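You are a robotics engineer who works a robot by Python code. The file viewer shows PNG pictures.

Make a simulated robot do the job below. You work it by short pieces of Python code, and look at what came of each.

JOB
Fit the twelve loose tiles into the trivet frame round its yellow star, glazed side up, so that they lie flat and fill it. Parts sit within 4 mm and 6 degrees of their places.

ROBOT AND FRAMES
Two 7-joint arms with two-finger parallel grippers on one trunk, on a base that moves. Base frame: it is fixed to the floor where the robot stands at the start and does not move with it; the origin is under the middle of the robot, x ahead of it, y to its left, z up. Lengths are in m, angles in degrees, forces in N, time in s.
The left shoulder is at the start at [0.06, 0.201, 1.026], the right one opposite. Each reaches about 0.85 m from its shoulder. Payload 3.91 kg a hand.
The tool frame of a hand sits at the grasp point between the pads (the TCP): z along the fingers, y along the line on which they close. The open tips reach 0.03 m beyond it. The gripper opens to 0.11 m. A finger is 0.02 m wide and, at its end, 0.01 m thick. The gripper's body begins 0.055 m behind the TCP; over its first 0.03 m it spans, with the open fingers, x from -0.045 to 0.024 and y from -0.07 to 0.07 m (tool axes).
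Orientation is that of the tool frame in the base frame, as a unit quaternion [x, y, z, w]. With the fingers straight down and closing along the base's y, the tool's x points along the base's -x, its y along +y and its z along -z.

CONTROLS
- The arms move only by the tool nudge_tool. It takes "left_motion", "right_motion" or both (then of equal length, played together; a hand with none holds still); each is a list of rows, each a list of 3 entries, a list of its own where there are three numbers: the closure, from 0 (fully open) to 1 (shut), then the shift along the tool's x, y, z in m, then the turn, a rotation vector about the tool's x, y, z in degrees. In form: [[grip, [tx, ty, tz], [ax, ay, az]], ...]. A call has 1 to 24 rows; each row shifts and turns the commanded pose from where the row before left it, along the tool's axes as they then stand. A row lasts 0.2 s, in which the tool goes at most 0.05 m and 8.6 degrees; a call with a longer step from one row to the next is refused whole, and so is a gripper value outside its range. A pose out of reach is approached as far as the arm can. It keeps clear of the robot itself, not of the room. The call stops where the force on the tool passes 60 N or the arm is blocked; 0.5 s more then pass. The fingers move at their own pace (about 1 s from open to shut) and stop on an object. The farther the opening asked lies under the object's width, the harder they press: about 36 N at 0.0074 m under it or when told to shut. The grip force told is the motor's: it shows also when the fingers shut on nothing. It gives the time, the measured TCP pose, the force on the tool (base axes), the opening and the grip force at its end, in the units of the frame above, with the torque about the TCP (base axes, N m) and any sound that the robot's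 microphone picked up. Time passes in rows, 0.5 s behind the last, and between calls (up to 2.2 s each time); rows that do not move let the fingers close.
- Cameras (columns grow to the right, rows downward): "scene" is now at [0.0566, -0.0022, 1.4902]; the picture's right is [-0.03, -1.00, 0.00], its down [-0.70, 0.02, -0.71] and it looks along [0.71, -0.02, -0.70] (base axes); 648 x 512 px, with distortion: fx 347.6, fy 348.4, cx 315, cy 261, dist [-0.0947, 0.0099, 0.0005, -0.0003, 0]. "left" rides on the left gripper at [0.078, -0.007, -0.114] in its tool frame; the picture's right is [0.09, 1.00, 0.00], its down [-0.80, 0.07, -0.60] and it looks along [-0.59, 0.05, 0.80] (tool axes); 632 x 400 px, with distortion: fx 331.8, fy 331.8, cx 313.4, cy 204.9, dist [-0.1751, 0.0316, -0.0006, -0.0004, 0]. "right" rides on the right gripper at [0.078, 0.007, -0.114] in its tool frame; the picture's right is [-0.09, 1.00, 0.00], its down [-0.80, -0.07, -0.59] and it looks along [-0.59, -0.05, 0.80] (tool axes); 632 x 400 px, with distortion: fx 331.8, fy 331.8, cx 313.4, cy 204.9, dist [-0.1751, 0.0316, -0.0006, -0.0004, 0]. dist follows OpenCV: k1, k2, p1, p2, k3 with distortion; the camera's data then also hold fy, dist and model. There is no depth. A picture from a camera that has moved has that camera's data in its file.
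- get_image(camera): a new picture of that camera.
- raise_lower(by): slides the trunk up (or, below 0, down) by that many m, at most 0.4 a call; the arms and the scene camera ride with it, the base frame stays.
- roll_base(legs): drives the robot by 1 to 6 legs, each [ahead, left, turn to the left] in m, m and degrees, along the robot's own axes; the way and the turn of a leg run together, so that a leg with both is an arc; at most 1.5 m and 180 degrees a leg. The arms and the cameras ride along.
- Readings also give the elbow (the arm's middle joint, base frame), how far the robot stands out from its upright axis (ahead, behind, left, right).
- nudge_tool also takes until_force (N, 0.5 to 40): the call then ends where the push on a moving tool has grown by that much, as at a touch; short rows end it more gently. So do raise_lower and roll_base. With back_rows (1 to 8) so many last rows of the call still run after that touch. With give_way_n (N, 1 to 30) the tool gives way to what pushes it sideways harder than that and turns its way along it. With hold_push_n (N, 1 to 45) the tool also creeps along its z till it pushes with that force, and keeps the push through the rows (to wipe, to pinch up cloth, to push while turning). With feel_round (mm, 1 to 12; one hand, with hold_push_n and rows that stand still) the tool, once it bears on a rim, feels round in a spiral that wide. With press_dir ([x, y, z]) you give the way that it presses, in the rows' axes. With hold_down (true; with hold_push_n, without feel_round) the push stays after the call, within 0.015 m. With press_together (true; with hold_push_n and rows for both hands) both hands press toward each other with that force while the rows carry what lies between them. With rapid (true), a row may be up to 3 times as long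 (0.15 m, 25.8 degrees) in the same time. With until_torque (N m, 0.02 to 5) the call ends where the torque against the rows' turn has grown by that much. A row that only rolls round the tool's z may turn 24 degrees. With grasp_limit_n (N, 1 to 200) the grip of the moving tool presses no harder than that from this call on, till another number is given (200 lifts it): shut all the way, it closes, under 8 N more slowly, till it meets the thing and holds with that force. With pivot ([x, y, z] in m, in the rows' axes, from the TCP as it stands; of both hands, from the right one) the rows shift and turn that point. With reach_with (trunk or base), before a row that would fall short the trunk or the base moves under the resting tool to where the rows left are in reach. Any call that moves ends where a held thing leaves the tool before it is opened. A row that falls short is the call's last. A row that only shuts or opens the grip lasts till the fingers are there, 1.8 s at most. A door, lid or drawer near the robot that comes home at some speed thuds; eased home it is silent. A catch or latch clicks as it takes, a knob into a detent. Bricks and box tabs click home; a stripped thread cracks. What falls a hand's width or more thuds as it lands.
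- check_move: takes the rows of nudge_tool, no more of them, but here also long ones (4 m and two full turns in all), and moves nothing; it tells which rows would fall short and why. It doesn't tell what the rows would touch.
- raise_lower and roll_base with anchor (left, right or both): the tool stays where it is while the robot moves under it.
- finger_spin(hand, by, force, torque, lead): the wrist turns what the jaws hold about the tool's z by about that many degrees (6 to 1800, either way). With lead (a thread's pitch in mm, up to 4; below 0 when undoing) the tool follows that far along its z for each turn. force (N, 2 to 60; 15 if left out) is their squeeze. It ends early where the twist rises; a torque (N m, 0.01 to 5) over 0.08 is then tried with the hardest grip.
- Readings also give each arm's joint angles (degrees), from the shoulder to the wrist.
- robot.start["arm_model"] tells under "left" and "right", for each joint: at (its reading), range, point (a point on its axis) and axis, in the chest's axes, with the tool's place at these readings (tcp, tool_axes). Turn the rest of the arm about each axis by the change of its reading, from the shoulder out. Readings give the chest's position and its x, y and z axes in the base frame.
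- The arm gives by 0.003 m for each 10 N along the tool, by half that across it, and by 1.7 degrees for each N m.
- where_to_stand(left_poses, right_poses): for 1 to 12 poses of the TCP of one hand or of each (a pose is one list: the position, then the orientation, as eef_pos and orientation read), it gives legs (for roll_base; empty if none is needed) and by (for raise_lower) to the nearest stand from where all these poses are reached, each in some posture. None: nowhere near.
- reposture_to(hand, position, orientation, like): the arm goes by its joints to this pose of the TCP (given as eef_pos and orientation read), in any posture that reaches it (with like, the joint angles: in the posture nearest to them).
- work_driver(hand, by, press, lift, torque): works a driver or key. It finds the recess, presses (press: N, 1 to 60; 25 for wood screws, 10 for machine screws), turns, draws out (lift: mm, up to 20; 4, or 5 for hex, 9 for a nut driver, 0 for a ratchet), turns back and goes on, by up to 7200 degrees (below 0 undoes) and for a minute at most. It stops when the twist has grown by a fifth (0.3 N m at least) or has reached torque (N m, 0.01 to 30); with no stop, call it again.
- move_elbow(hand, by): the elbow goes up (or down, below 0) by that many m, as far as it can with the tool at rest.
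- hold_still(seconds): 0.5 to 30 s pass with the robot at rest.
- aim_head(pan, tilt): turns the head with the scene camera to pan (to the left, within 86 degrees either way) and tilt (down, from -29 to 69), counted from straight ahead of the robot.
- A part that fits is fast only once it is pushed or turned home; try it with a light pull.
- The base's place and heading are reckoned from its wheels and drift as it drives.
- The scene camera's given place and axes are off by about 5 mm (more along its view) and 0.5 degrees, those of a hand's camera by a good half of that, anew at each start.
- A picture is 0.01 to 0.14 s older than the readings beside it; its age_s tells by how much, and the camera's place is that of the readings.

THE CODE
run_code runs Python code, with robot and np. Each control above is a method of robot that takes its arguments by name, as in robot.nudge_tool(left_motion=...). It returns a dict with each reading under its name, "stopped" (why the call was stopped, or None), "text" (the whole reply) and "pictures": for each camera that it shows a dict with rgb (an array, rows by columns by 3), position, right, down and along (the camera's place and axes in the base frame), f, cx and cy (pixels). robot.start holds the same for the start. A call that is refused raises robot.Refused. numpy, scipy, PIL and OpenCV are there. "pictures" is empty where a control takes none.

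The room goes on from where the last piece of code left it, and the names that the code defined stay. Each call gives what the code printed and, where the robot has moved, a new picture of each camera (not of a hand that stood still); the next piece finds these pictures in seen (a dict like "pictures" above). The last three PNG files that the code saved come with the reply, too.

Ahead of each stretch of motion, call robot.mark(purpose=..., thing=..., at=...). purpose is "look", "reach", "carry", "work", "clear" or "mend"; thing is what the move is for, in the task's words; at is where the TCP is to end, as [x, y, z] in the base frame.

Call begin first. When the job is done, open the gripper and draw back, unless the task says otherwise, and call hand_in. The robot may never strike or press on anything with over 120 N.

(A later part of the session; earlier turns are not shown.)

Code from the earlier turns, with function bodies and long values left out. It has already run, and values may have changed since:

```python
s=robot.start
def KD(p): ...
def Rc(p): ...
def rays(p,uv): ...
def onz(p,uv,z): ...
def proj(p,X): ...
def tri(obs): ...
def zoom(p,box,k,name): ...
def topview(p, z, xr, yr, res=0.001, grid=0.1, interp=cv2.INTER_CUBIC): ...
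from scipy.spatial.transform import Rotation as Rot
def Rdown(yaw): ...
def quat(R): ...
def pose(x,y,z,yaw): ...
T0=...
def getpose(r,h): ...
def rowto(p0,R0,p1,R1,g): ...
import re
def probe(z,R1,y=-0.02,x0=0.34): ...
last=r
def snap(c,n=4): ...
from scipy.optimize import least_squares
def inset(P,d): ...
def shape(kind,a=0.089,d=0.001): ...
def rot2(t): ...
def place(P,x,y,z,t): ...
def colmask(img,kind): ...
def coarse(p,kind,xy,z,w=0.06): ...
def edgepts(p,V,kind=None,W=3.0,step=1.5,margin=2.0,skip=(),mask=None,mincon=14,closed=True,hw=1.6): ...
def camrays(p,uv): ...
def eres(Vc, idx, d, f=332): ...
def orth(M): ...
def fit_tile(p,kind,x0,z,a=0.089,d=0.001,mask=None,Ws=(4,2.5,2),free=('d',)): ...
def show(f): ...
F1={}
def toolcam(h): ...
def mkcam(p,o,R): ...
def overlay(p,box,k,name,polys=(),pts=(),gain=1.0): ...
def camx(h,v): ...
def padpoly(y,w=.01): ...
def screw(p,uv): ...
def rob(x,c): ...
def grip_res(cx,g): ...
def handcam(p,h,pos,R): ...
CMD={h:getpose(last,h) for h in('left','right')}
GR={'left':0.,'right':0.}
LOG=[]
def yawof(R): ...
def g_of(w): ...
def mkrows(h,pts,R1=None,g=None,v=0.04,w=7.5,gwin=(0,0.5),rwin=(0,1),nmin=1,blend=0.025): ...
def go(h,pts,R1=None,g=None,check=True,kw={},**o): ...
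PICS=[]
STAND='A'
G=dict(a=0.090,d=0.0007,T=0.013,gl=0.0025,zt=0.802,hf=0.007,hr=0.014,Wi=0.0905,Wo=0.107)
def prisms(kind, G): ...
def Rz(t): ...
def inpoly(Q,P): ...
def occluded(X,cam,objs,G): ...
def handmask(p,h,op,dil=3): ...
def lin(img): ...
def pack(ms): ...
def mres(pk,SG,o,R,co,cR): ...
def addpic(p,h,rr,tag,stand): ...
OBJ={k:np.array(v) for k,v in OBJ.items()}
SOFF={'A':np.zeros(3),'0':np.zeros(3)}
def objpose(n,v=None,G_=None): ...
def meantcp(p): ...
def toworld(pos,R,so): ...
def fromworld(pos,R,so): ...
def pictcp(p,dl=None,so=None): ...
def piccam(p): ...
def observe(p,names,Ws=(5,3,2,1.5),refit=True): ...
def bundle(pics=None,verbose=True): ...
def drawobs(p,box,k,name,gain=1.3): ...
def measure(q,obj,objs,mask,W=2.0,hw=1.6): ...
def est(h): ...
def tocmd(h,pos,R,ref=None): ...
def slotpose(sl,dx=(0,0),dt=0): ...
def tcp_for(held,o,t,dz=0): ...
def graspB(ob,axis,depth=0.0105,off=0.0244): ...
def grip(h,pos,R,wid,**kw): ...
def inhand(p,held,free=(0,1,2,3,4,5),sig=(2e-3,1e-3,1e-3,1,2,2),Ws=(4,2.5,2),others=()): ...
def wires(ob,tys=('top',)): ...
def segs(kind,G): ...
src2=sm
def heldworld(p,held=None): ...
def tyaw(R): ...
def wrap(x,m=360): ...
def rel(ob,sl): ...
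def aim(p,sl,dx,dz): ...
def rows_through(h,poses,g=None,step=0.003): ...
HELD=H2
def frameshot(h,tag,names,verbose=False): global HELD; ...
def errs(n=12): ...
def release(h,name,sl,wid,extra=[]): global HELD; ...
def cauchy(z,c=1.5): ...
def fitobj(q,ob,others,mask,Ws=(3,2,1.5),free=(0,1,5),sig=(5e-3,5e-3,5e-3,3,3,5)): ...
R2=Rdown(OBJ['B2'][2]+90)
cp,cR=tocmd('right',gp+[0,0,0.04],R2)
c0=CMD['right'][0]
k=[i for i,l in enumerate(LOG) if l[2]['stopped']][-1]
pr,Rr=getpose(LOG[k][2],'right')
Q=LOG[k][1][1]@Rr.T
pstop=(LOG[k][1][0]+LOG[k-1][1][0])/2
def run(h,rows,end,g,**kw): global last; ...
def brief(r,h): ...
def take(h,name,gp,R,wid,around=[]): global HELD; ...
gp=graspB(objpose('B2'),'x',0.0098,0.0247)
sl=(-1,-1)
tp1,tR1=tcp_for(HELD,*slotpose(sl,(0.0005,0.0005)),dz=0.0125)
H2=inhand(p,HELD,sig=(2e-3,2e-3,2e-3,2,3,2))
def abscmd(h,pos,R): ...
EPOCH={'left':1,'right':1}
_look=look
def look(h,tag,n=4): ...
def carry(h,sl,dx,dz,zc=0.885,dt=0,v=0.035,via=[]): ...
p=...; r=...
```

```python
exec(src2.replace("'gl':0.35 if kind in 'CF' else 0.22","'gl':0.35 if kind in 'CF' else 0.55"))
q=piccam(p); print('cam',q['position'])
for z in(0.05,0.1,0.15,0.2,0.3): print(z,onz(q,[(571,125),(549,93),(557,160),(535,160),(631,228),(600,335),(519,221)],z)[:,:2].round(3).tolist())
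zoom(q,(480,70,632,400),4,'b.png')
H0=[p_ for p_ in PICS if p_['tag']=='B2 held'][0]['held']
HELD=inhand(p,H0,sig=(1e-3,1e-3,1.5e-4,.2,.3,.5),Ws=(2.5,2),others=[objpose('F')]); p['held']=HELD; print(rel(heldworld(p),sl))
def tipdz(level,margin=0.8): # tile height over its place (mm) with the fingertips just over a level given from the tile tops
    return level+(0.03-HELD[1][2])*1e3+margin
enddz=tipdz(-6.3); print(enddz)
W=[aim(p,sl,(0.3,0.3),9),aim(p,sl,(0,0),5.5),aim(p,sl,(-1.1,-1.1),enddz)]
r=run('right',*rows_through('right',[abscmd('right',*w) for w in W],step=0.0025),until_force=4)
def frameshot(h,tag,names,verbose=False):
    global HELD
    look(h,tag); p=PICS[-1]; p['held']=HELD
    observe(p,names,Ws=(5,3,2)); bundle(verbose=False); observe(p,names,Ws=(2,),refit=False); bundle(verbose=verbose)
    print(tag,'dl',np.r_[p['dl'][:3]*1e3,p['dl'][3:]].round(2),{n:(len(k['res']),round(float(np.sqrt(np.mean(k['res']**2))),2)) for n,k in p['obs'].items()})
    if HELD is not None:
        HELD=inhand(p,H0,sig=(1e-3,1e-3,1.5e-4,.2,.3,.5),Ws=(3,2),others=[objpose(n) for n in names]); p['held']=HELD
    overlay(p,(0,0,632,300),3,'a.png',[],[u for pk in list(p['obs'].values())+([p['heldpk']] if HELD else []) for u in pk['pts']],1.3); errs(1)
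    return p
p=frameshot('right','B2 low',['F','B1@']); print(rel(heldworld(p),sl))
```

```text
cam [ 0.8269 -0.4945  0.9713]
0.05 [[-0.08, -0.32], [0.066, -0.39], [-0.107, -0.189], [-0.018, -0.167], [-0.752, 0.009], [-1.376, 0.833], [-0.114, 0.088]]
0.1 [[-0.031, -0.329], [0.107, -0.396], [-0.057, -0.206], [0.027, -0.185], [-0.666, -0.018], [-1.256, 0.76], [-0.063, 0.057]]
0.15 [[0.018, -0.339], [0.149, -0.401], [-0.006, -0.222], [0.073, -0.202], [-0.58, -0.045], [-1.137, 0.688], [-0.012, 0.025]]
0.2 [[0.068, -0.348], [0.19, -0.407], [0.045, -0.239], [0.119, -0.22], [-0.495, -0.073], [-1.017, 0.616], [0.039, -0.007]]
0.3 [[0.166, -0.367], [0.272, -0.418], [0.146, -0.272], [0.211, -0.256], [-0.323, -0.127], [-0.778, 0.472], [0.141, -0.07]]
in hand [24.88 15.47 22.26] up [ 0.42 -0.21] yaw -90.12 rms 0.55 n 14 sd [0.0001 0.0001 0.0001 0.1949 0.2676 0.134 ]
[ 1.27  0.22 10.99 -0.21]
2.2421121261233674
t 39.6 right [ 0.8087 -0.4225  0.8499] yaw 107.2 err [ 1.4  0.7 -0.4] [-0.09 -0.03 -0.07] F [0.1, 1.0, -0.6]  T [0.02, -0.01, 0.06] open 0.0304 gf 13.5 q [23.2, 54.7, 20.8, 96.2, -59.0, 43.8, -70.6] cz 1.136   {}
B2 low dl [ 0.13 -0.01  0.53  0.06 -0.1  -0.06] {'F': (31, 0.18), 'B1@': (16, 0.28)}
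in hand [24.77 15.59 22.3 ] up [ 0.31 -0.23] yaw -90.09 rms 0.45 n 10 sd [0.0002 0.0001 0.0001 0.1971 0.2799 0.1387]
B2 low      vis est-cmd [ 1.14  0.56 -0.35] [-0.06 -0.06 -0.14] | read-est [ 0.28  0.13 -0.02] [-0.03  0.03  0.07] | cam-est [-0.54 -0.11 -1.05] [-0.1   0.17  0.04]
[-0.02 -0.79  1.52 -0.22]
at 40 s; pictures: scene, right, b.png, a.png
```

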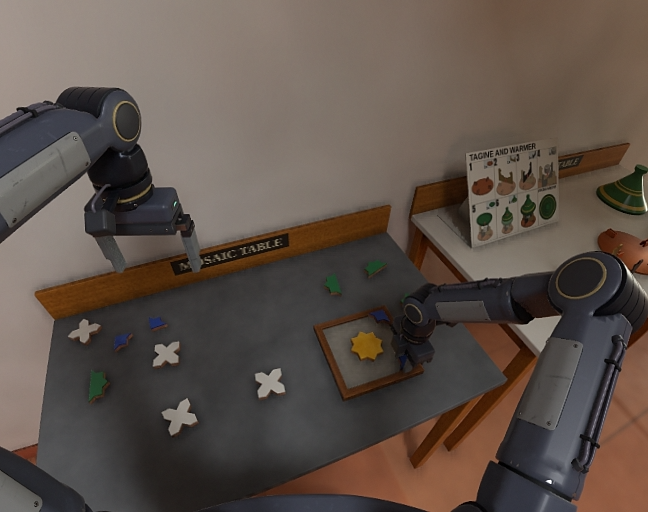

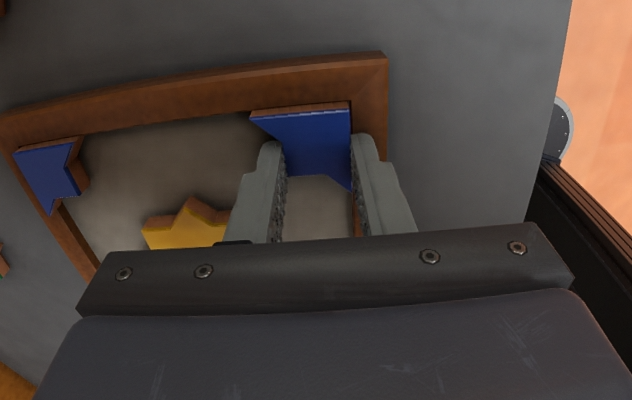

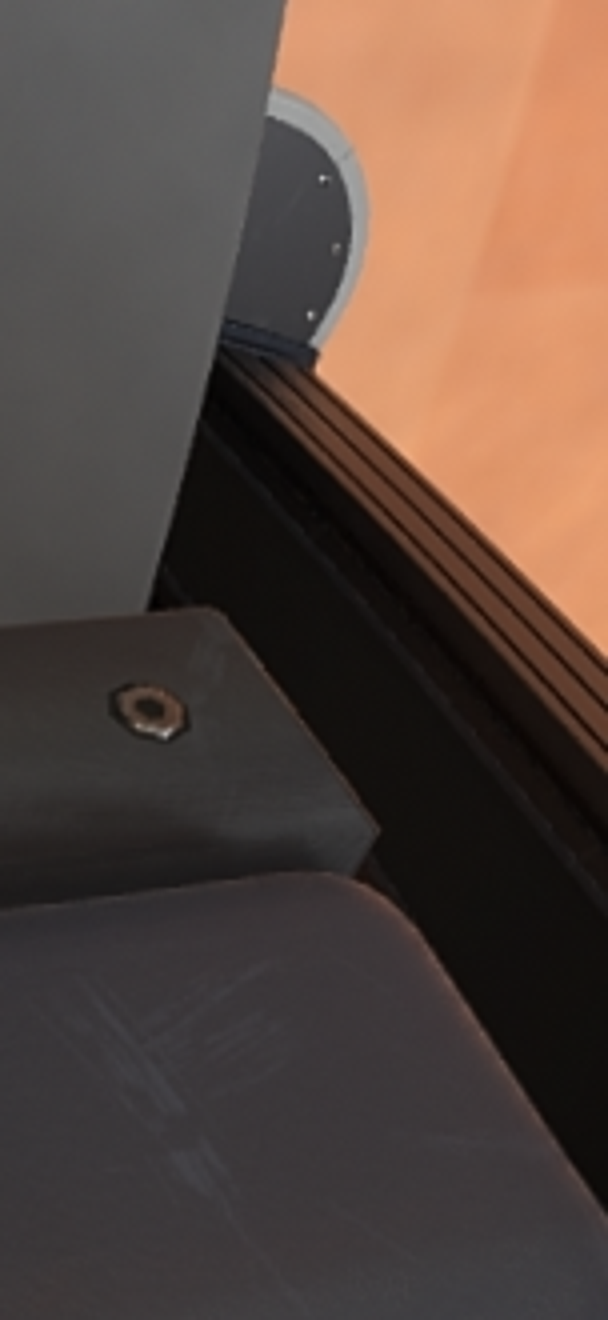

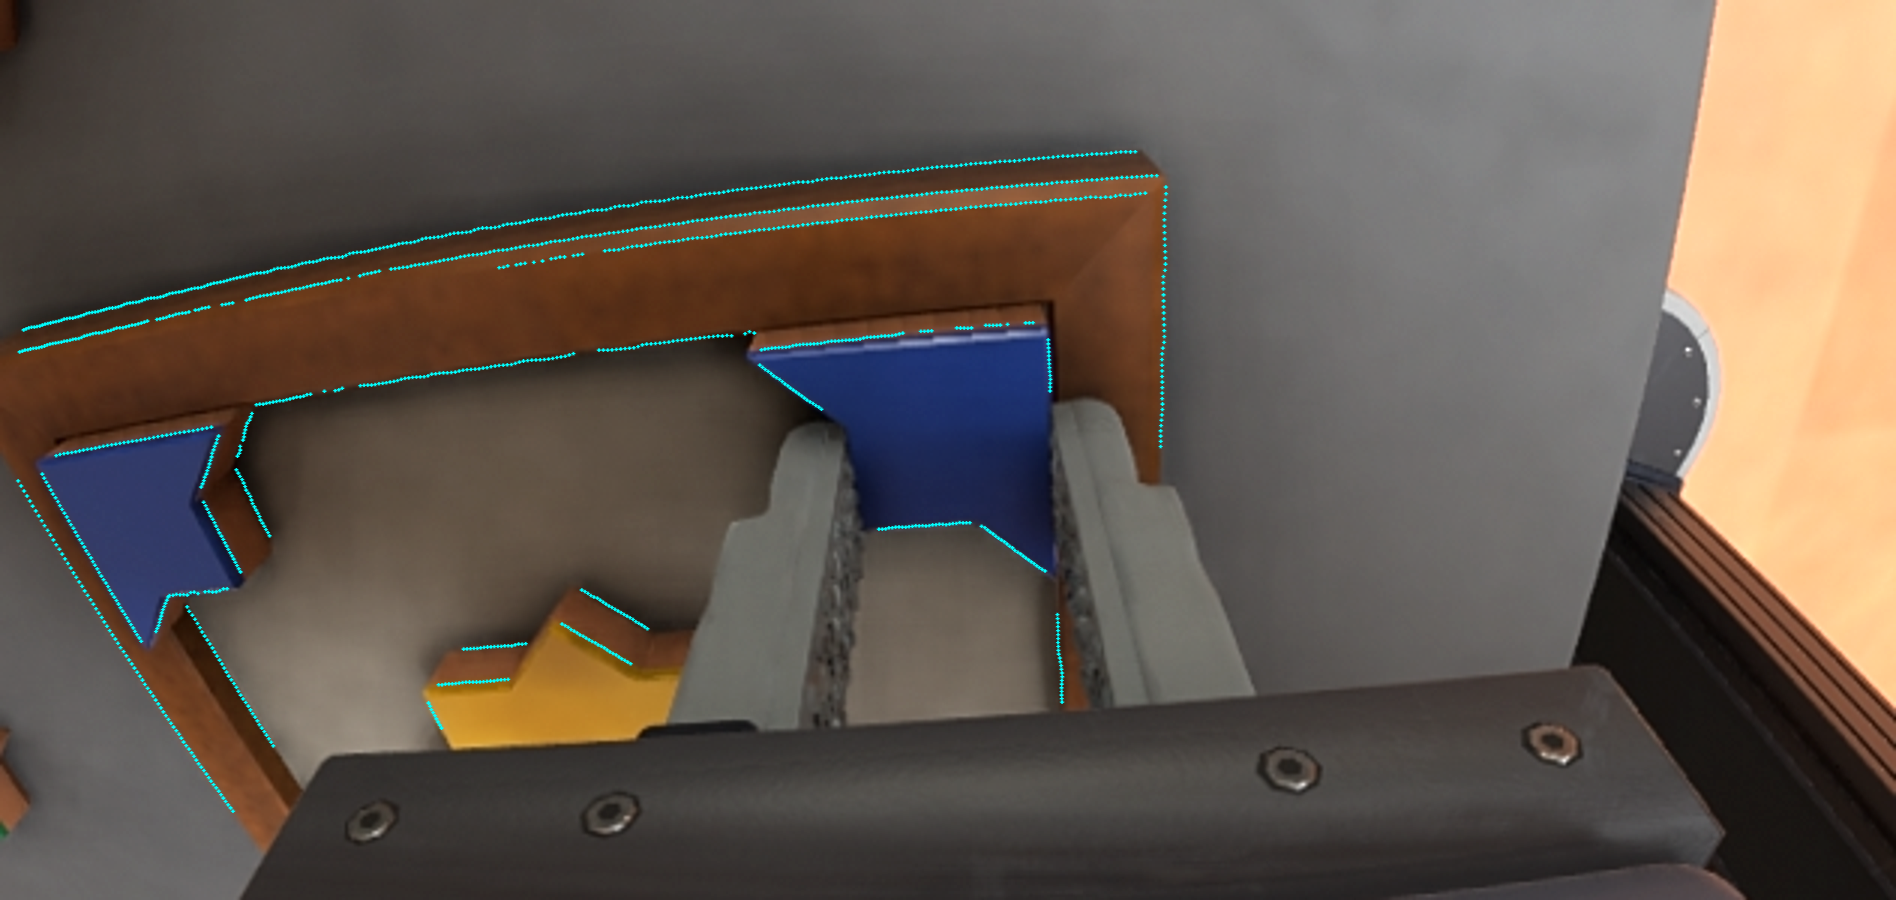

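```python
robot.mark(purpose='clear',thing='second blue corner tile',at=(CMD['right'][0]+[0,0,0.06]).tolist())
p=release('right','B2',sl,0.042)
sc3=snap('scene')
for n in('G2','G3','G4'):
    x0,sc=coarse(sc3,'G',T0[n],0.82); f=fit_tile(sc3,'G',x0,0.82,Ws=(2,1.5)); print(n,sc,show(f)); F1['scene',n]=f
dd=OBJ['G3'][:2]-[F1['scene','G3']['x'],F1['scene','G3']['y']]
for n in('G2','G4'): f=F1['scene',n]; OBJ[n]=np.array([f['x']+dd[0],f['y']+dd[1],f['t']])
def graspG(ob,side,depth=0.009,off=0.0247):
    k,o,R=ob; hh=G['a']/2/np.sqrt(2); return o+R@[hh/2,side*off,0.03-depth],Rdown(tyaw(R)+90*side)
def trial(h,seq,shift):
    p_,R_=CMD[h]; rows=[]
    for nm,pos,yaw in seq:
        for dz in (0,):
            q_=np.array(pos)-[*shift,0]+[0,0,dz]; rows.append(rowto(p_,R_,q_,Rdown(yaw),0.5)); p_,R_=q_,Rdown(yaw)
    print(h,shift,[(i+1,a[0]) for i,a in enumerate(seq)],robot.check_move(**{h+'_motion':rows})['text'])
def sp(i,j): return [*(OBJ['F'][:2]+rot2(OBJ['F'][2])@[i,j]),0.85]
def op(n): return [*OBJ[n][:2],0.833]
seqL=[('B3',graspB(objpose('B3'),'x'),24),('nl',sp(-.065,.074),17),('B4',graspB(objpose('B4'),'y'),16),('fl',sp(.065,.074),17),('G1',graspG(objpose('G1'),1)[0],18),('l',sp(.025,.074),17),('C4',op('C4'),70),('c',sp(.045,-.045),62),('C3',op('C3'),11),('c',sp(-.045,-.045),-28),('C1',op('C1'),-57),('c',sp(.045,.045),-28),('C2',op('C2'),-77),('c',sp(-.045,.045),-28)]
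seqR=[('G4',graspG(objpose('G4'),1)[0],128),('n',sp(-.074,.025),107),('G3',graspG(objpose('G3'),-1)[0],-12),('r',sp(.025,-.074),17),('G2',graspG(objpose('G2'),-1)[0],9),('f',sp(.074,.025),107),('C2',op('C2'),103),('c',sp(-.045,-.045),62)]
for sh in((0.16,-0.04),(0.15,-0.03)): trial('left',seqL,sh); trial('right',seqR,sh)
```

```text
t 40.4 right [ 0.8086 -0.4228  0.8502] yaw 107.2 err [ 1.3  0.4 -0.1] [-0.18  0.04 -0.07] F [0.6, 0.0, -0.3] [-0.18, 0.03, 0.02] T [-0.02, -0.02, 0.01] open 0.0423 gf 0.1 q [23.3, 54.7, 20.8, 96.2, -58.9, 43.8, -70.7] cz 1.136   {}
B2 free dl [ 0.17  0.06  0.31  0.12 -0.1  -0.06] {'F': (31, 0.16), 'B1@': (16, 0.29), 'B2@': (12, 0.19)}
B2 free     vis est-cmd [ 1.08  0.34 -0.31] [-0.05  0.   -0.16] | read-est [0.24 0.06 0.25] [-0.13  0.04  0.09] | cam-est [-0.57 -0.17 -0.87] [-0.1   0.17  0.04]
B1@ [ 0.37 -0.84  0.   -0.58] seen
B2@ [-0.34 -0.94  0.   -0.21] seen
free fit [-0.4  -0.99  0.97 -0.36] tilt [0.3 1.3] 0.2109961817346642 [0.0001 0.0002 0.0006 0.7587 0.7612 0.2081]
G2 0.9251382390472139 x=1.0800 y=-0.2765 z=0.8200 a=0.0890 d=0.0008 t=98.86 rms=0.30 n=23
Traceback (most recent call last):
  File "code33", line 6, in <module>
    x0,sc=coarse(sc3,'G',T0[n],0.82); f=fit_tile(sc3,'G',x0,0.82,Ws=(2,1.5)); print(n,sc,show(f)); F1['scene',n]=f
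                                        ~~~~~~~~^^^^^^^^^^^^^^^^^^^^^^^^^^^^
  File "code10", line 101, in fit_tile
    E=edgepts(p,V(v),kind,W=W,mask=mask); idx=E[:,0].astype(int); dr=camrays(p,E[:,1:3])
                                                                     ~~~~~~~^^^^^^^^^^^^
  File "code10", line 87, in camrays
    n=cv2.undistortPointsIter(np.array(uv,float).reshape(-1,1,2),K,D,None,None,(3,100,1e-9)).reshape(-1,2)
      ~~~~~~~~~~~~~~~~~~~~~~~^^^^^^^^^^^^^^^^^^^^^^^^^^^^^^^^^^^^^^^^^^^^^^^^^^^^^^^^^^^^^^^
cv2.error: OpenCV(4.12.0) /io/opencv/modules/calib3d/src/undistort.dispatch.cpp:347: error: (-215:Assertion failed) CV_IS_MAT(_src) && CV_IS_MAT(_dst) && (_src->rows == 1 || _src->cols == 1) && (_dst->rows == 1 || _dst->cols == 1) && _src->cols + _src->rows - 1 == _dst->rows + _dst->cols - 1 && (CV_MAT_TYPE(_src->type) == CV_32FC2 || CV_MAT_TYPE(_src->type) == CV_64FC2) && (CV_MAT_TYPE(_dst->type) == CV_32FC2 || CV_MAT_TYPE(_dst->type) == CV_64FC2) in function 'cvUndistortPointsInternal'
at 40 s; pictures: scene, right, a.png
```

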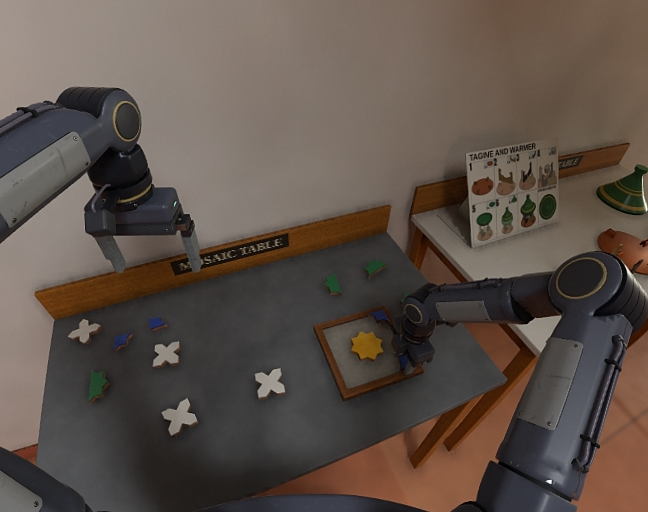

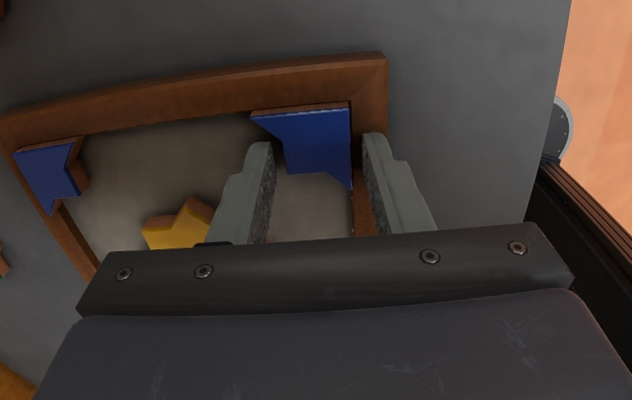

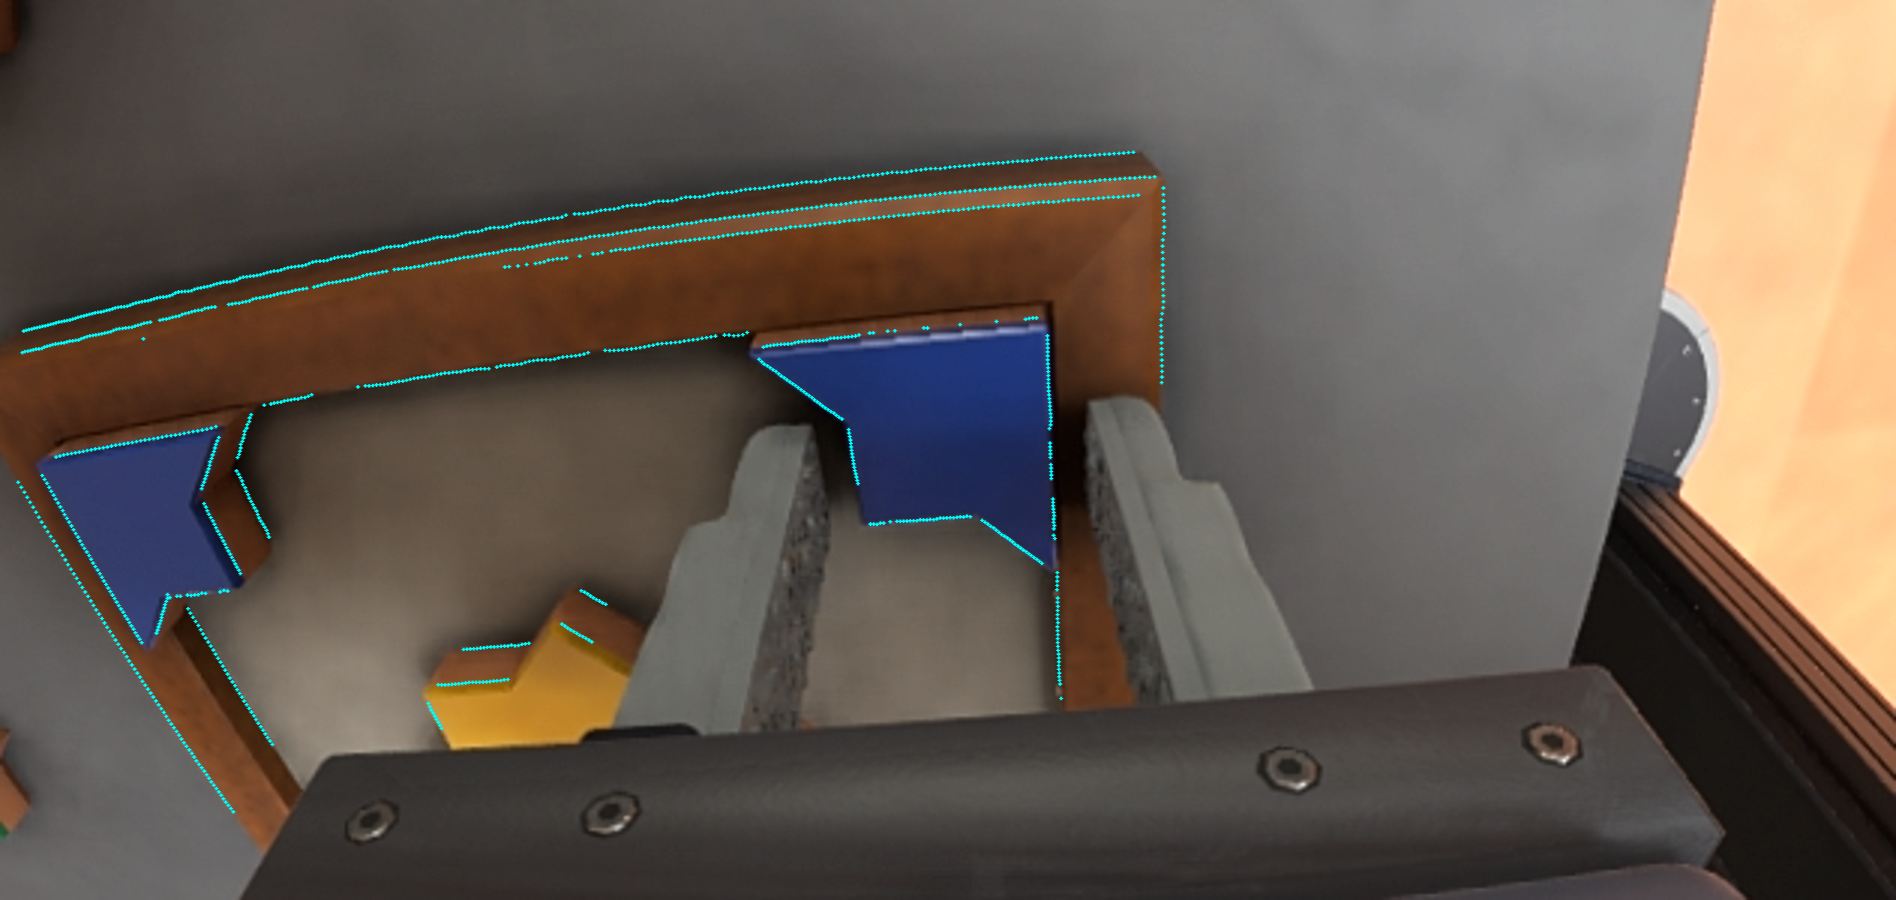

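```python
for n in('G4',):
    x0,sc=coarse(sc3,'G',T0[n],0.82); f=fit_tile(sc3,'G',x0,0.82,Ws=(2,1.5)); print(n,sc,show(f)); F1['scene',n]=f
dd=OBJ['G3'][:2]-[F1['scene','G3']['x'],F1['scene','G3']['y']]
for n in('G2','G4'): f=F1['scene',n]; OBJ[n]=np.array([f['x']+dd[0],f['y']+dd[1],f['t']])
for p_ in PICS:
    if p_['tag'] in('B1 hover','B1 free'): observe(p_,list(dict.fromkeys(p_['names']+['G2','G3'])),Ws=(8,4,2))
bundle(); print(OBJ['G2'],OBJ['G3'],OBJ['G4'])
def graspG(ob,side,depth=0.009,off=0.0247):
    k,o,R=ob; hh=G['a']/2/np.sqrt(2); return o+R@[hh/2,side*off,0.03-depth],Rdown(tyaw(R)+90*side)
def trial(h,seq,shift):
    for k0 in range(0,len(seq),4):
        p_,R_=CMD[h]; rows=[]
        for nm,pos,yaw in seq[k0:k0+4]:
            q_=np.array(pos)-[*shift,0]; rows.append(rowto(p_,R_,q_,Rdown(yaw),0.5)); p_,R_=q_,Rdown(yaw)
        print(h,shift,[(a[0],a[2]) for a in seq[k0:k0+4]],robot.check_move(**{h+'_motion':rows})['text'][:200])
def sp(i,j): return [*(OBJ['F'][:2]+rot2(OBJ['F'][2])@[i,j]),0.85]
def op(n): return [*OBJ[n][:2],0.833]
seqL=[('B3',graspB(objpose('B3'),'x'),24),('nl',sp(-.065,.074),17),('B4',graspB(objpose('B4'),'y'),16),('fl',sp(.065,.074),17),('G1',graspG(objpose('G1'),1)[0],18),('l',sp(.025,.074),17),('C4',op('C4'),-20),('c',sp(.045,-.045),-28),('C3',op('C3'),11),('c',sp(-.045,-.045),-28),('C1',op('C1'),-57),('c',sp(.045,.045),-28),('C2',op('C2'),-77),('c',sp(-.045,.045),-28)]
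seqR=[('G4',graspG(objpose('G4'),1)[0],128),('n',sp(-.074,.025),107),('G3',graspG(objpose('G3'),-1)[0],-12),('r',sp(.025,-.074),17),('G2',graspG(objpose('G2'),-1)[0],9),('f',sp(.074,.025),107),('C2',op('C2'),103),('c',sp(-.045,-.045),62)]
for sh in((0.16,-0.04),): trial('left',seqL,sh); trial('right',seqR,sh)
```

```text
G4 0.9289760348583878 x=1.1323 y=-0.4079 z=0.8200 a=0.0890 d=0.0004 t=37.78 rms=0.15 n=19
chi2/n 0.48 a=89.55(0.13) d=0.74(0.03) T=15.19(0.14) gl=3.44(0.13) zt=798.58(0.33) hf=12.12(0.14) hr=19.52(0.13) Wi=90.17(0.08) Wo=107.78(0.08) tp=0.52(0.05) b=0.20(0.14) co=2.02(0.03) ci=1.04(0.14)
CX {'left': array([ 0.14,  0.07, -0.1 ,  0.05,  0.01, -0.11]), 'right': array([-3.12, -2.32,  1.85, -0.18,  0.07,  0.23])} {'A': array([0., 0., 0.]), '0': array([ 0.63,  0.12, -0.23])}
  right B2 pre [-0.43 -0.64  0.12 -0.01  0.02 -0.1 ] {'B2': (15, 0.11), 'C3': (36, 0.17)}
  right B2 held [-0.77  0.06 -0.2  -0.04  0.02  0.07] {'C3': (26, 0.09)}
  right B2 lifted [-0.04  0.01 -0.27 -0.05 -0.01  0.02] {'C3': (32, 0.17)}
  right B2 hover [ 0.54 -0.5  -0.33  0.04 -0.04 -0.08] {'F': (31, 0.16), 'B1@': (16, 0.17)}
  right B2 low [ 0.14 -0.03  0.46  0.06 -0.08 -0.04] {'F': (31, 0.17), 'B1@': (16, 0.29)}
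  right B2 free [ 0.16  0.05  0.31  0.12 -0.1  -0.06] {'F': (31, 0.16), 'B1@': (16, 0.28), 'B2@': (12, 0.21)}
[ 1.0838 -0.2809 99.8558] [ 1.0009 -0.4997 77.8671] [ 1.1387 -0.4143 37.78  ]
left (0.16, -0.04) [('B3', 24), ('nl', 17), ('B4', 16), ('fl', 17)] every row is in reach
left (0.16, -0.04) [('G1', 18), ('l', 17), ('C4', -20), ('c', -28)] every row is in reach
left (0.16, -0.04) [('C3', 11), ('c', -28), ('C1', -57), ('c', -28)] left hand would fall short: row 3, 4 (row 3: the arm would meet the robot's body; short by 0.261 m and 14.0 degrees; another posture of the arm reaches the last pose; with reach_with the robot looks f
left (0.16, -0.04) [('C2', -77), ('c', -28)] every row is in reach
right (0.16, -0.04) [('G4', 128), ('n', 107), ('G3', -12), ('r', 17)] every row is in reach
right (0.16, -0.04) [('G2', 9), ('f', 107), ('C2', 103), ('c', 62)] every row is in reach
at 40 s; pictures: scene
```

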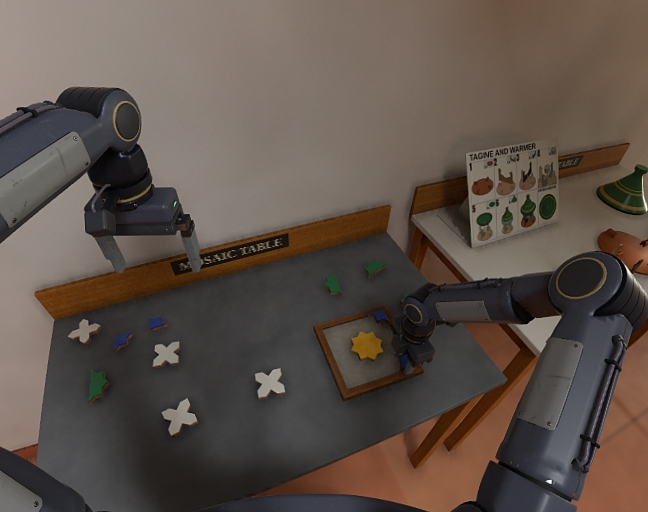

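```python
trial('left',[('c',sp(-.045,-.045),-28),('via',[0.80,0.08,0.88],-57),('C1',op('C1'),-57),('via',[0.80,0.08,0.88],-57)],(0.16,-0.04))
gp,Rg=graspG(objpose('G4'),1)
robot.mark(purpose='reach',thing='green edge tile',at=gp.tolist())
cp,cR=abscmd('right',gp+[-0.16,0.04,0.052],Rg); c0=CMD['right'][0]
r=go('right',[c0+[0,0,0.04],cp],cR,g_of(0.05),v=0.04,rwin=(.15,.95),gwin=(.15,.6),blend=0.012)
hd=last['robot x, y, heading'][2]; leg=rot2(-hd)@[0.16,-0.04]
b0=np.array(last['robot x, y, heading'])
r=robot.roll_base(legs=[[float(leg[0]),float(leg[1]),0]]); last=r; print(r['text'])
b1=np.array(r['robot x, y, heading']); Q=Rz(b1[2]-b0[2])
CMD['right']=(Q@(CMD['right'][0]-[*b0[:2],0])+[*b1[:2],0],Q@CMD['right'][1]); CMD['left']=getpose(r,'left'); brief(r,'right')
STAND='B'; SOFF['B']=np.zeros(3); EPOCH={'left':2,'right':2}
look('left','standB'); pl=PICS[-1]; look('right','G4 pre'); p=PICS[-1]
```

```text
left (0.16, -0.04) [('c', -28), ('via', -57), ('C1', -57), ('via', -57)] every row is in reach
t 42.4 right [ 0.9751 -0.3445  0.8888] yaw 128.0 err [-0.2  0.9  1.8] [0.26 0.08 0.19] F [-0.1, 0.4, -0.8]  T [0.02, -0.01, 0.01] open 0.0502 gf 0.1 q [8.8, 74.8, 29.7, 48.1, -52.6, 70.0, -104.9] cz 1.1357   {}
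time: 44.2
left_eef_pos: [0.9235, 0.0042, 1.2457]
left_orientation: [0.006, 1.0, 0.0, -0.001]
left_wrist_force: [0.2, 0.0, -0.6]
left_ft_torque: [0.0, 0.03, 0.01]
left_opening: 0.1101
left_grasp_force: 0.0
left_joint angles: [-12.1, 12.0, 1.1, 82.3, -19.7, 90.4, 13.8]
left_elbow: [0.6161, 0.0807, 1.4506]
right_eef_pos: [1.1361, -0.3835, 0.8869]
right_orientation: [0.898, -0.44, -0.002, -0.002]
right_wrist_force: [0.0, -0.4, 0.4]
right_ft_torque: [0.01, 0.0, 0.02]
right_opening: 0.0502
right_grasp_force: 0.0
right_joint angles: [8.8, 74.8, 29.7, 48.2, -52.7, 69.9, -104.8]
right_elbow: [0.8626, -0.4987, 1.1987]
trunk travel left (down, up): [-0.579, 0.011]
robot x, y, heading: [0.4834, -0.2126, -0.6]
stands out: [0.719, 0.287, 0.37, 0.358]
chest position: [0.488, -0.2178, 1.135]
chest axes: [[0.9999, -0.0115, -0.0029], [0.0115, 0.9999, -0.0001], [0.0029, 0.0, 1.0]]
head pan, tilt: [-1.6, 44.3]
t 44.2 right [ 1.1361 -0.3835  0.8869] yaw 127.8 err [ 2.3 -3.4 -0.1] [ 0.26  0.08 -0.17] F [0.0, -0.4, 0.4]  T [0.01, 0.0, 0.02] open 0.0502 gf 0.0 q [8.8, 74.8, 29.7, 48.2, -52.7, 69.9, -104.8] cz 1.135   {}
at 44 s; pictures: scene, right, left
```

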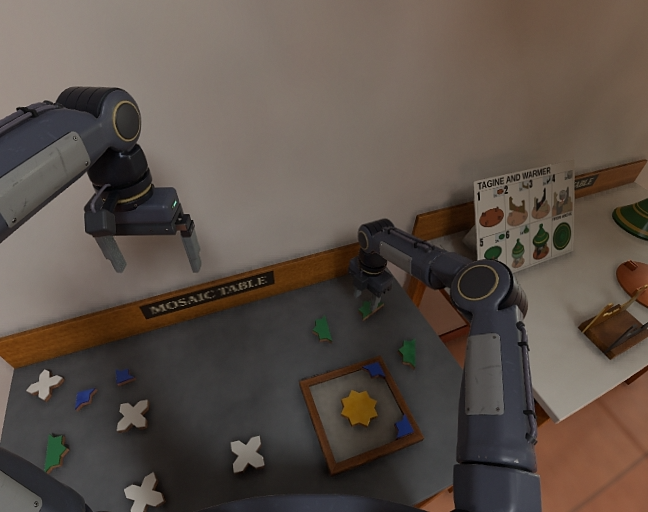

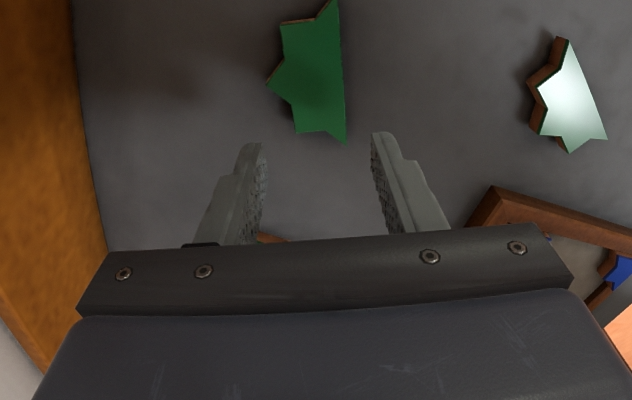

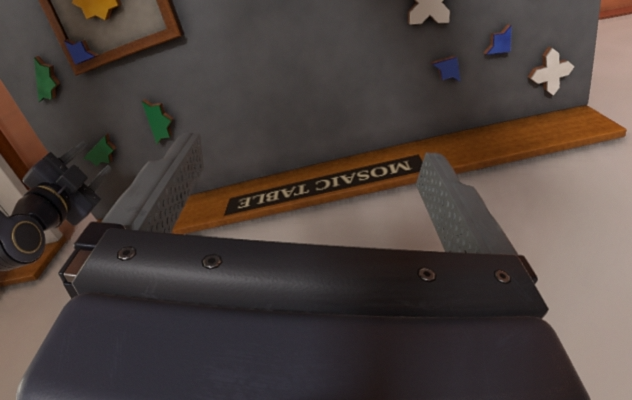

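```python
observe(pl,['F','B3','B4','C4','C3','G2','G3','B1@'],Ws=(6,4,2,1.5)); bundle(verbose=False)
observe(p,['G4','G3','F','B2@'],Ws=(8,5,3,2)); bundle(verbose=False)
for p_ in(pl,p): observe(p_,p_['names'],Ws=(2,),refit=False)
bundle(); print(OBJ['G2'],OBJ['G3'],OBJ['G4']); errs(2)
def cmdfit(h):
    L=[p for p in PICS if p['h']==h and p.get('obs') and 'q' in p and p.get('epoch',0)==EPOCH[h] and not p.get('touch')][-10:]
    if not L: return np.zeros(3),np.zeros(3),np.zeros(3)
    c=np.mean([p['cmd'][0] for p in L],0); A=[];b=[]
    for p in L:
        ep,eR=fromworld(*pictcp(p),SOFF[p['stand']]); d=p['cmd'][0]-c; X=np.array([[0,d[2],-d[1]],[-d[2],0,d[0]],[d[1],-d[0],0]])
        A+=[np.c_[np.eye(3),X]/7e-4,np.c_[np.zeros((3,3)),np.eye(3)]/0.003]; b+=[(ep-p['cmd'][0])/7e-4,Rot.from_matrix(eR@p['cmd'][1].T).as_rotvec()/0.003]
    x=np.linalg.lstsq(np.concatenate(A),np.concatenate(b),rcond=None)[0]; return c,x[:3],x[3:]
def abscmd(h,pos,R):
    c,t,w=cmdfit(h); pos,R=fromworld(np.array(pos,float),R,SOFF[STAND]); Q=Rot.from_rotvec(-w).as_matrix()
    return c+Q@(pos-t-c),Q@R
def grip(h,pos,R,wid,**kw):
    a,A=tocmd(h,pos,R); b,B=abscmd(h,pos,R); cp,cR=(a+b)/2,orth(A+B)
    rows,end,g=mkrows(h,[cp+[0,0,0.02],cp],cR,v=0.018,rwin=(0,.5),blend=0.008)
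    rows+=[[g,[0,0,0],[0,0,0]],[g_of(wid),[0,0,0],[0,0,0]]]
    return run(h,rows,end,g_of(wid),**kw)
drawobs(p,(0,0,632,300),3,'a.png')
```

```text
chi2/n 0.49 a=89.51(0.13) d=0.72(0.03) T=15.19(0.13) gl=3.43(0.13) zt=798.59(0.33) hf=12.10(0.11) hr=19.49(0.11) Wi=90.18(0.07) Wo=107.79(0.07) tp=0.50(0.05) b=0.23(0.13) co=2.02(0.03) ci=1.04(0.14)
CX {'left': array([ 0.11,  0.08, -0.13,  0.05,  0.04, -0.11]), 'right': array([-3.14, -2.33,  1.84, -0.18,  0.07,  0.23])} {'A': array([0., 0., 0.]), '0': array([ 0.71,  0.13, -0.23]), 'B': array([-1.5 ,  0.61,  0.2 ])}
  right B2 lifted [-0.05 -0.09 -0.3  -0.05 -0.01  0.02] {'C3': (32, 0.16)}
  right B2 hover [ 0.53 -0.48 -0.35  0.05 -0.04 -0.08] {'F': (31, 0.17), 'B1@': (16, 0.17)}
  right B2 low [ 0.12 -0.    0.44  0.06 -0.09 -0.04] {'F': (31, 0.17), 'B1@': (16, 0.29)}
  right B2 free [ 0.14  0.07  0.29  0.13 -0.11 -0.06] {'F': (31, 0.17), 'B1@': (16, 0.29), 'B2@': (12, 0.19)}
  left standB [-0.1   0.1   0.36  0.01  0.04 -0.01] {'F': (19, 0.54), 'B3': (8, 0.1), 'B4': (10, 0.39), 'C4': (30, 0.18), 'C3': (10, 0.1), 'G2': (12, 0.29), 'G3': (20, 0.19), 'B1@': (14, 0.39)}
  right G4 pre [ 0.1  -0.1   0.   -0.01  0.05 -0.  ] {'G4': (13, 0.16), 'G3': (29, 0.24), 'F': (11, 0.15), 'B2@': (16, 0.23)}
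[ 1.0836 -0.2809 99.8473] [ 1.0009 -0.4995 77.7073] [ 1.137  -0.4117 38.7273]
standB      vis est-cmd [-0.27  0.13  0.15] [-0.02  0.07 -0.05] | read-est [ 0.27 -0.13 -0.15] [ 0.02 -0.07  0.05] | cam-est [-0.08 -0.08 -0.58] [-0.03 -0.02 -0.03]
G4 pre      vis est-cmd [ 3.02 -3.67 -0.03] [ 0.15  0.11 -0.18] | read-est [-0.77  0.28 -0.08] [ 0.11 -0.03  0.02] | cam-est [ 0.57 -0.08  0.08] [-0.09 -0.08 -0.01]
at 44 s; pictures: a.png
```

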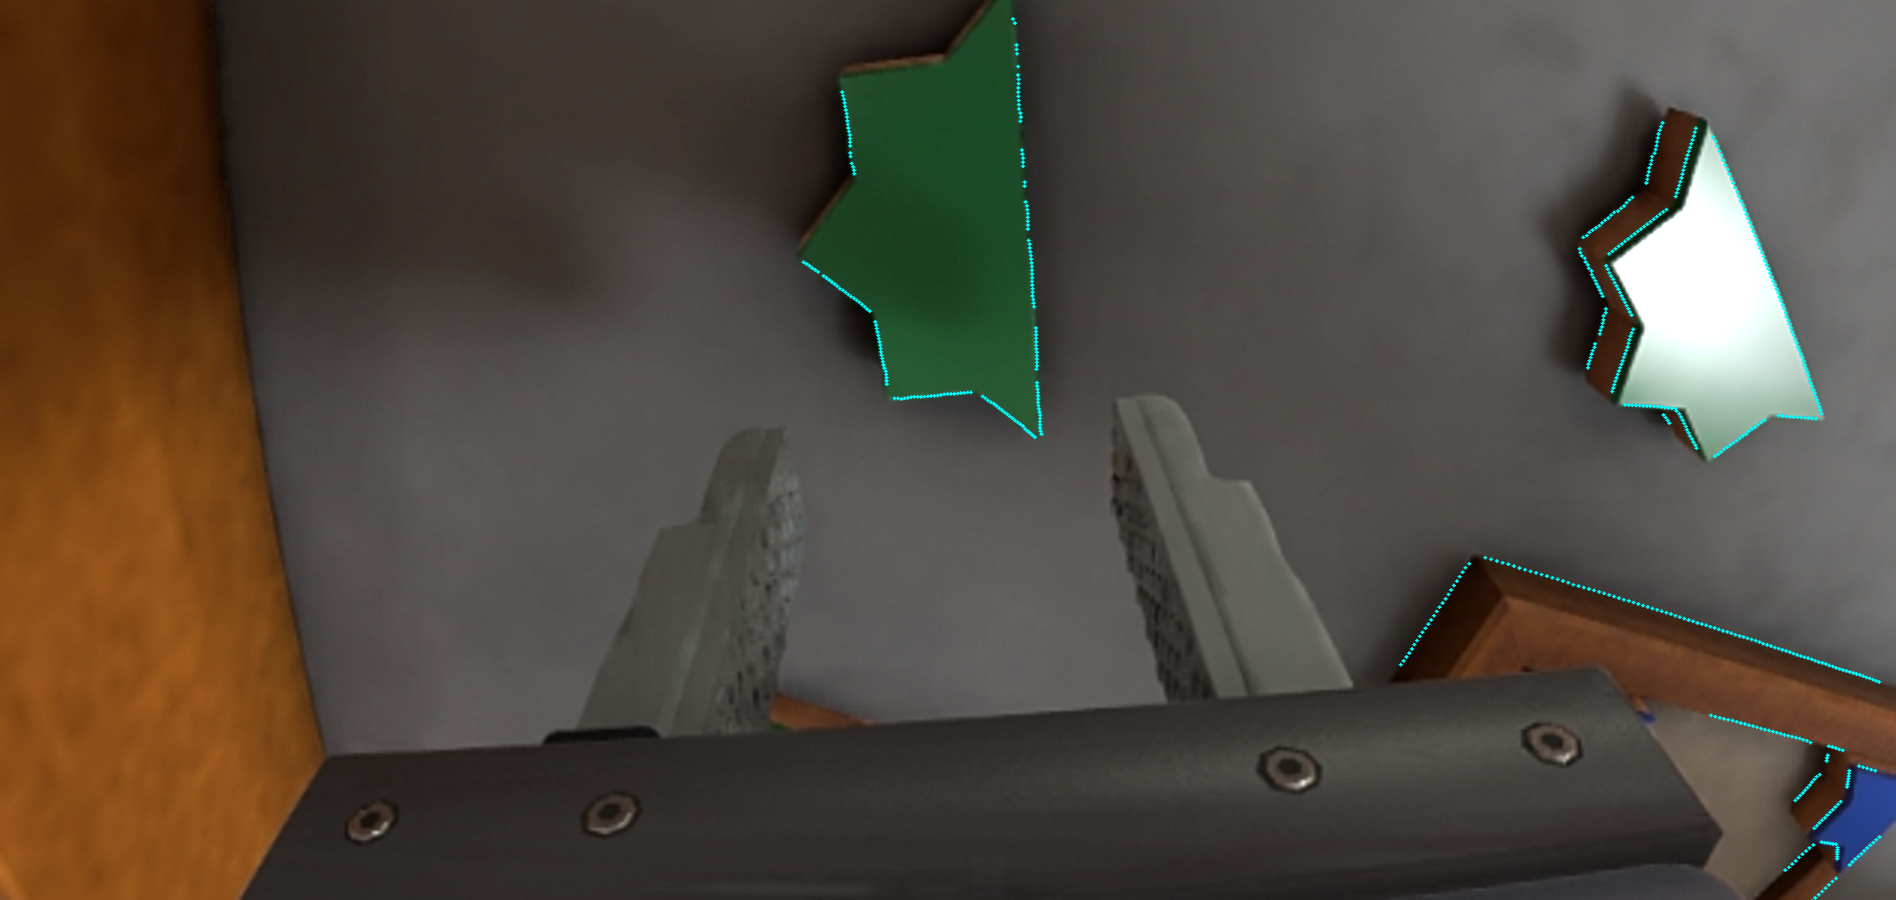

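```python
bb=onz(piccam(p),[(80,100),(107,248)],G['zt']); e=(bb[1]-bb[0])[:2]; e/=np.linalg.norm(e); BBN=np.array([e[1],-e[0]]); BBC=bb[0][:2]@BBN
gp,Rg=graspG(objpose('G4'),1,0.0102,0.0245); print('board',BBN,BBC-gp[:2]@BBN,[(n,round(BBC-OBJ[n][:2]@BBN,3)) for n in('C4','B3','B4','G2')]); assert BBC-gp[:2]@BBN>0.1
p=take('right','G4',gp,Rg,0.026,['G3','F']); H0=HELD
sl=(-1,0); tp1,tR1=tcp_for(HELD,*slotpose(sl),dz=0.003)
robot.mark(purpose='carry',thing='green edge tile',at=tp1.tolist())
r=go('right',[CMD['right'][0]+[0,0,0.010]],v=0.004)
look('right','G4 lifted'); p=PICS[-1]; H2=inhand(p,HELD,sig=(2e-3,2e-3,2e-3,2,5,2)); p['held']=HELD
observe(p,['G3','F']); bundle(verbose=False); errs(2)
overlay(p,(180,0,460,240),4,'b.png',[],p['heldpk']['pts'],1.3)
```

```text
board [0.9403 0.3404] 0.15904552528383153 [('C4', np.float64(0.085)), ('B3', np.float64(0.144)), ('B4', np.float64(0.135)), ('G2', np.float64(0.172))]
t 46.7 right [ 1.1357 -0.385   0.8342] yaw 128.8 err [ 3.3 -4.3  0.6] [ 0.26 -0.2   0.11] F [-0.4, -0.2, 1.3] [0.03, -0.02, -0.04] T [0.0, 0.03, -0.01] open 0.0304 gf 20.8 q [9.7, 80.0, 27.8, 46.6, -53.8, 65.0, -105.8] cz 1.1349   {}
pred [24.4328 16.2656 20.7719]
in hand [25.11 15.7  19.73] up [-0.45  0.16] yaw -89.81 rms 0.35 n 13 sd [0.0002 0.     0.0002 0.2697 0.2872 0.0783]
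G4 pre      vis est-cmd [ 3.14 -4.12 -0.03] [ 0.12  0.09 -0.19] | read-est [-0.88  0.73 -0.08] [ 0.14 -0.02  0.02] | cam-est [0.45 0.38 0.08] [-0.06 -0.06 -0.  ]
G4 held     vis est-cmd [ 3.24 -3.87  1.  ] [ 0.27 -0.05  0.05] | read-est [ 0.05 -0.44 -0.41] [-0.01 -0.14  0.06] | cam-est [ 0.26 -0.85 -0.22] [-0.09 -0.15 -0.05]
t 47.7 right [ 1.1355 -0.3818  0.8458] yaw 128.8 err [ 3.1 -1.1  2.2] [ 0.41 -0.14  0.11] F [0.1, -0.3, -0.2]  T [-0.01, 0.0, 0.01] open 0.0304 gf 21.0 q [9.5, 78.9, 27.9, 47.2, -53.5, 65.7, -105.6] cz 1.1349   {}
in hand [25.17 15.75 19.14] up [-1.22  0.25] yaw -89.67 rms 0.32 n 15 sd [0.0001 0.     0.0003 0.6304 0.3995 0.1175]
G4 held     vis est-cmd [ 3.21 -3.75  1.03] [ 0.27 -0.05  0.04] | read-est [ 0.08 -0.56 -0.44] [-0.01 -0.15  0.07] | cam-est [ 0.3  -0.97 -0.25] [-0.1  -0.16 -0.04]
G4 lifted   vis est-cmd [ 3.09 -2.56  1.12] [ 0.4  -0.19  0.09] | read-est [0.   1.45 1.07] [0.01 0.05 0.02] | cam-est [-0.21 -0.84 -0.17] [-0.04  0.07 -0.04]
at 48 s; pictures: scene, right, a.png, b.png
```

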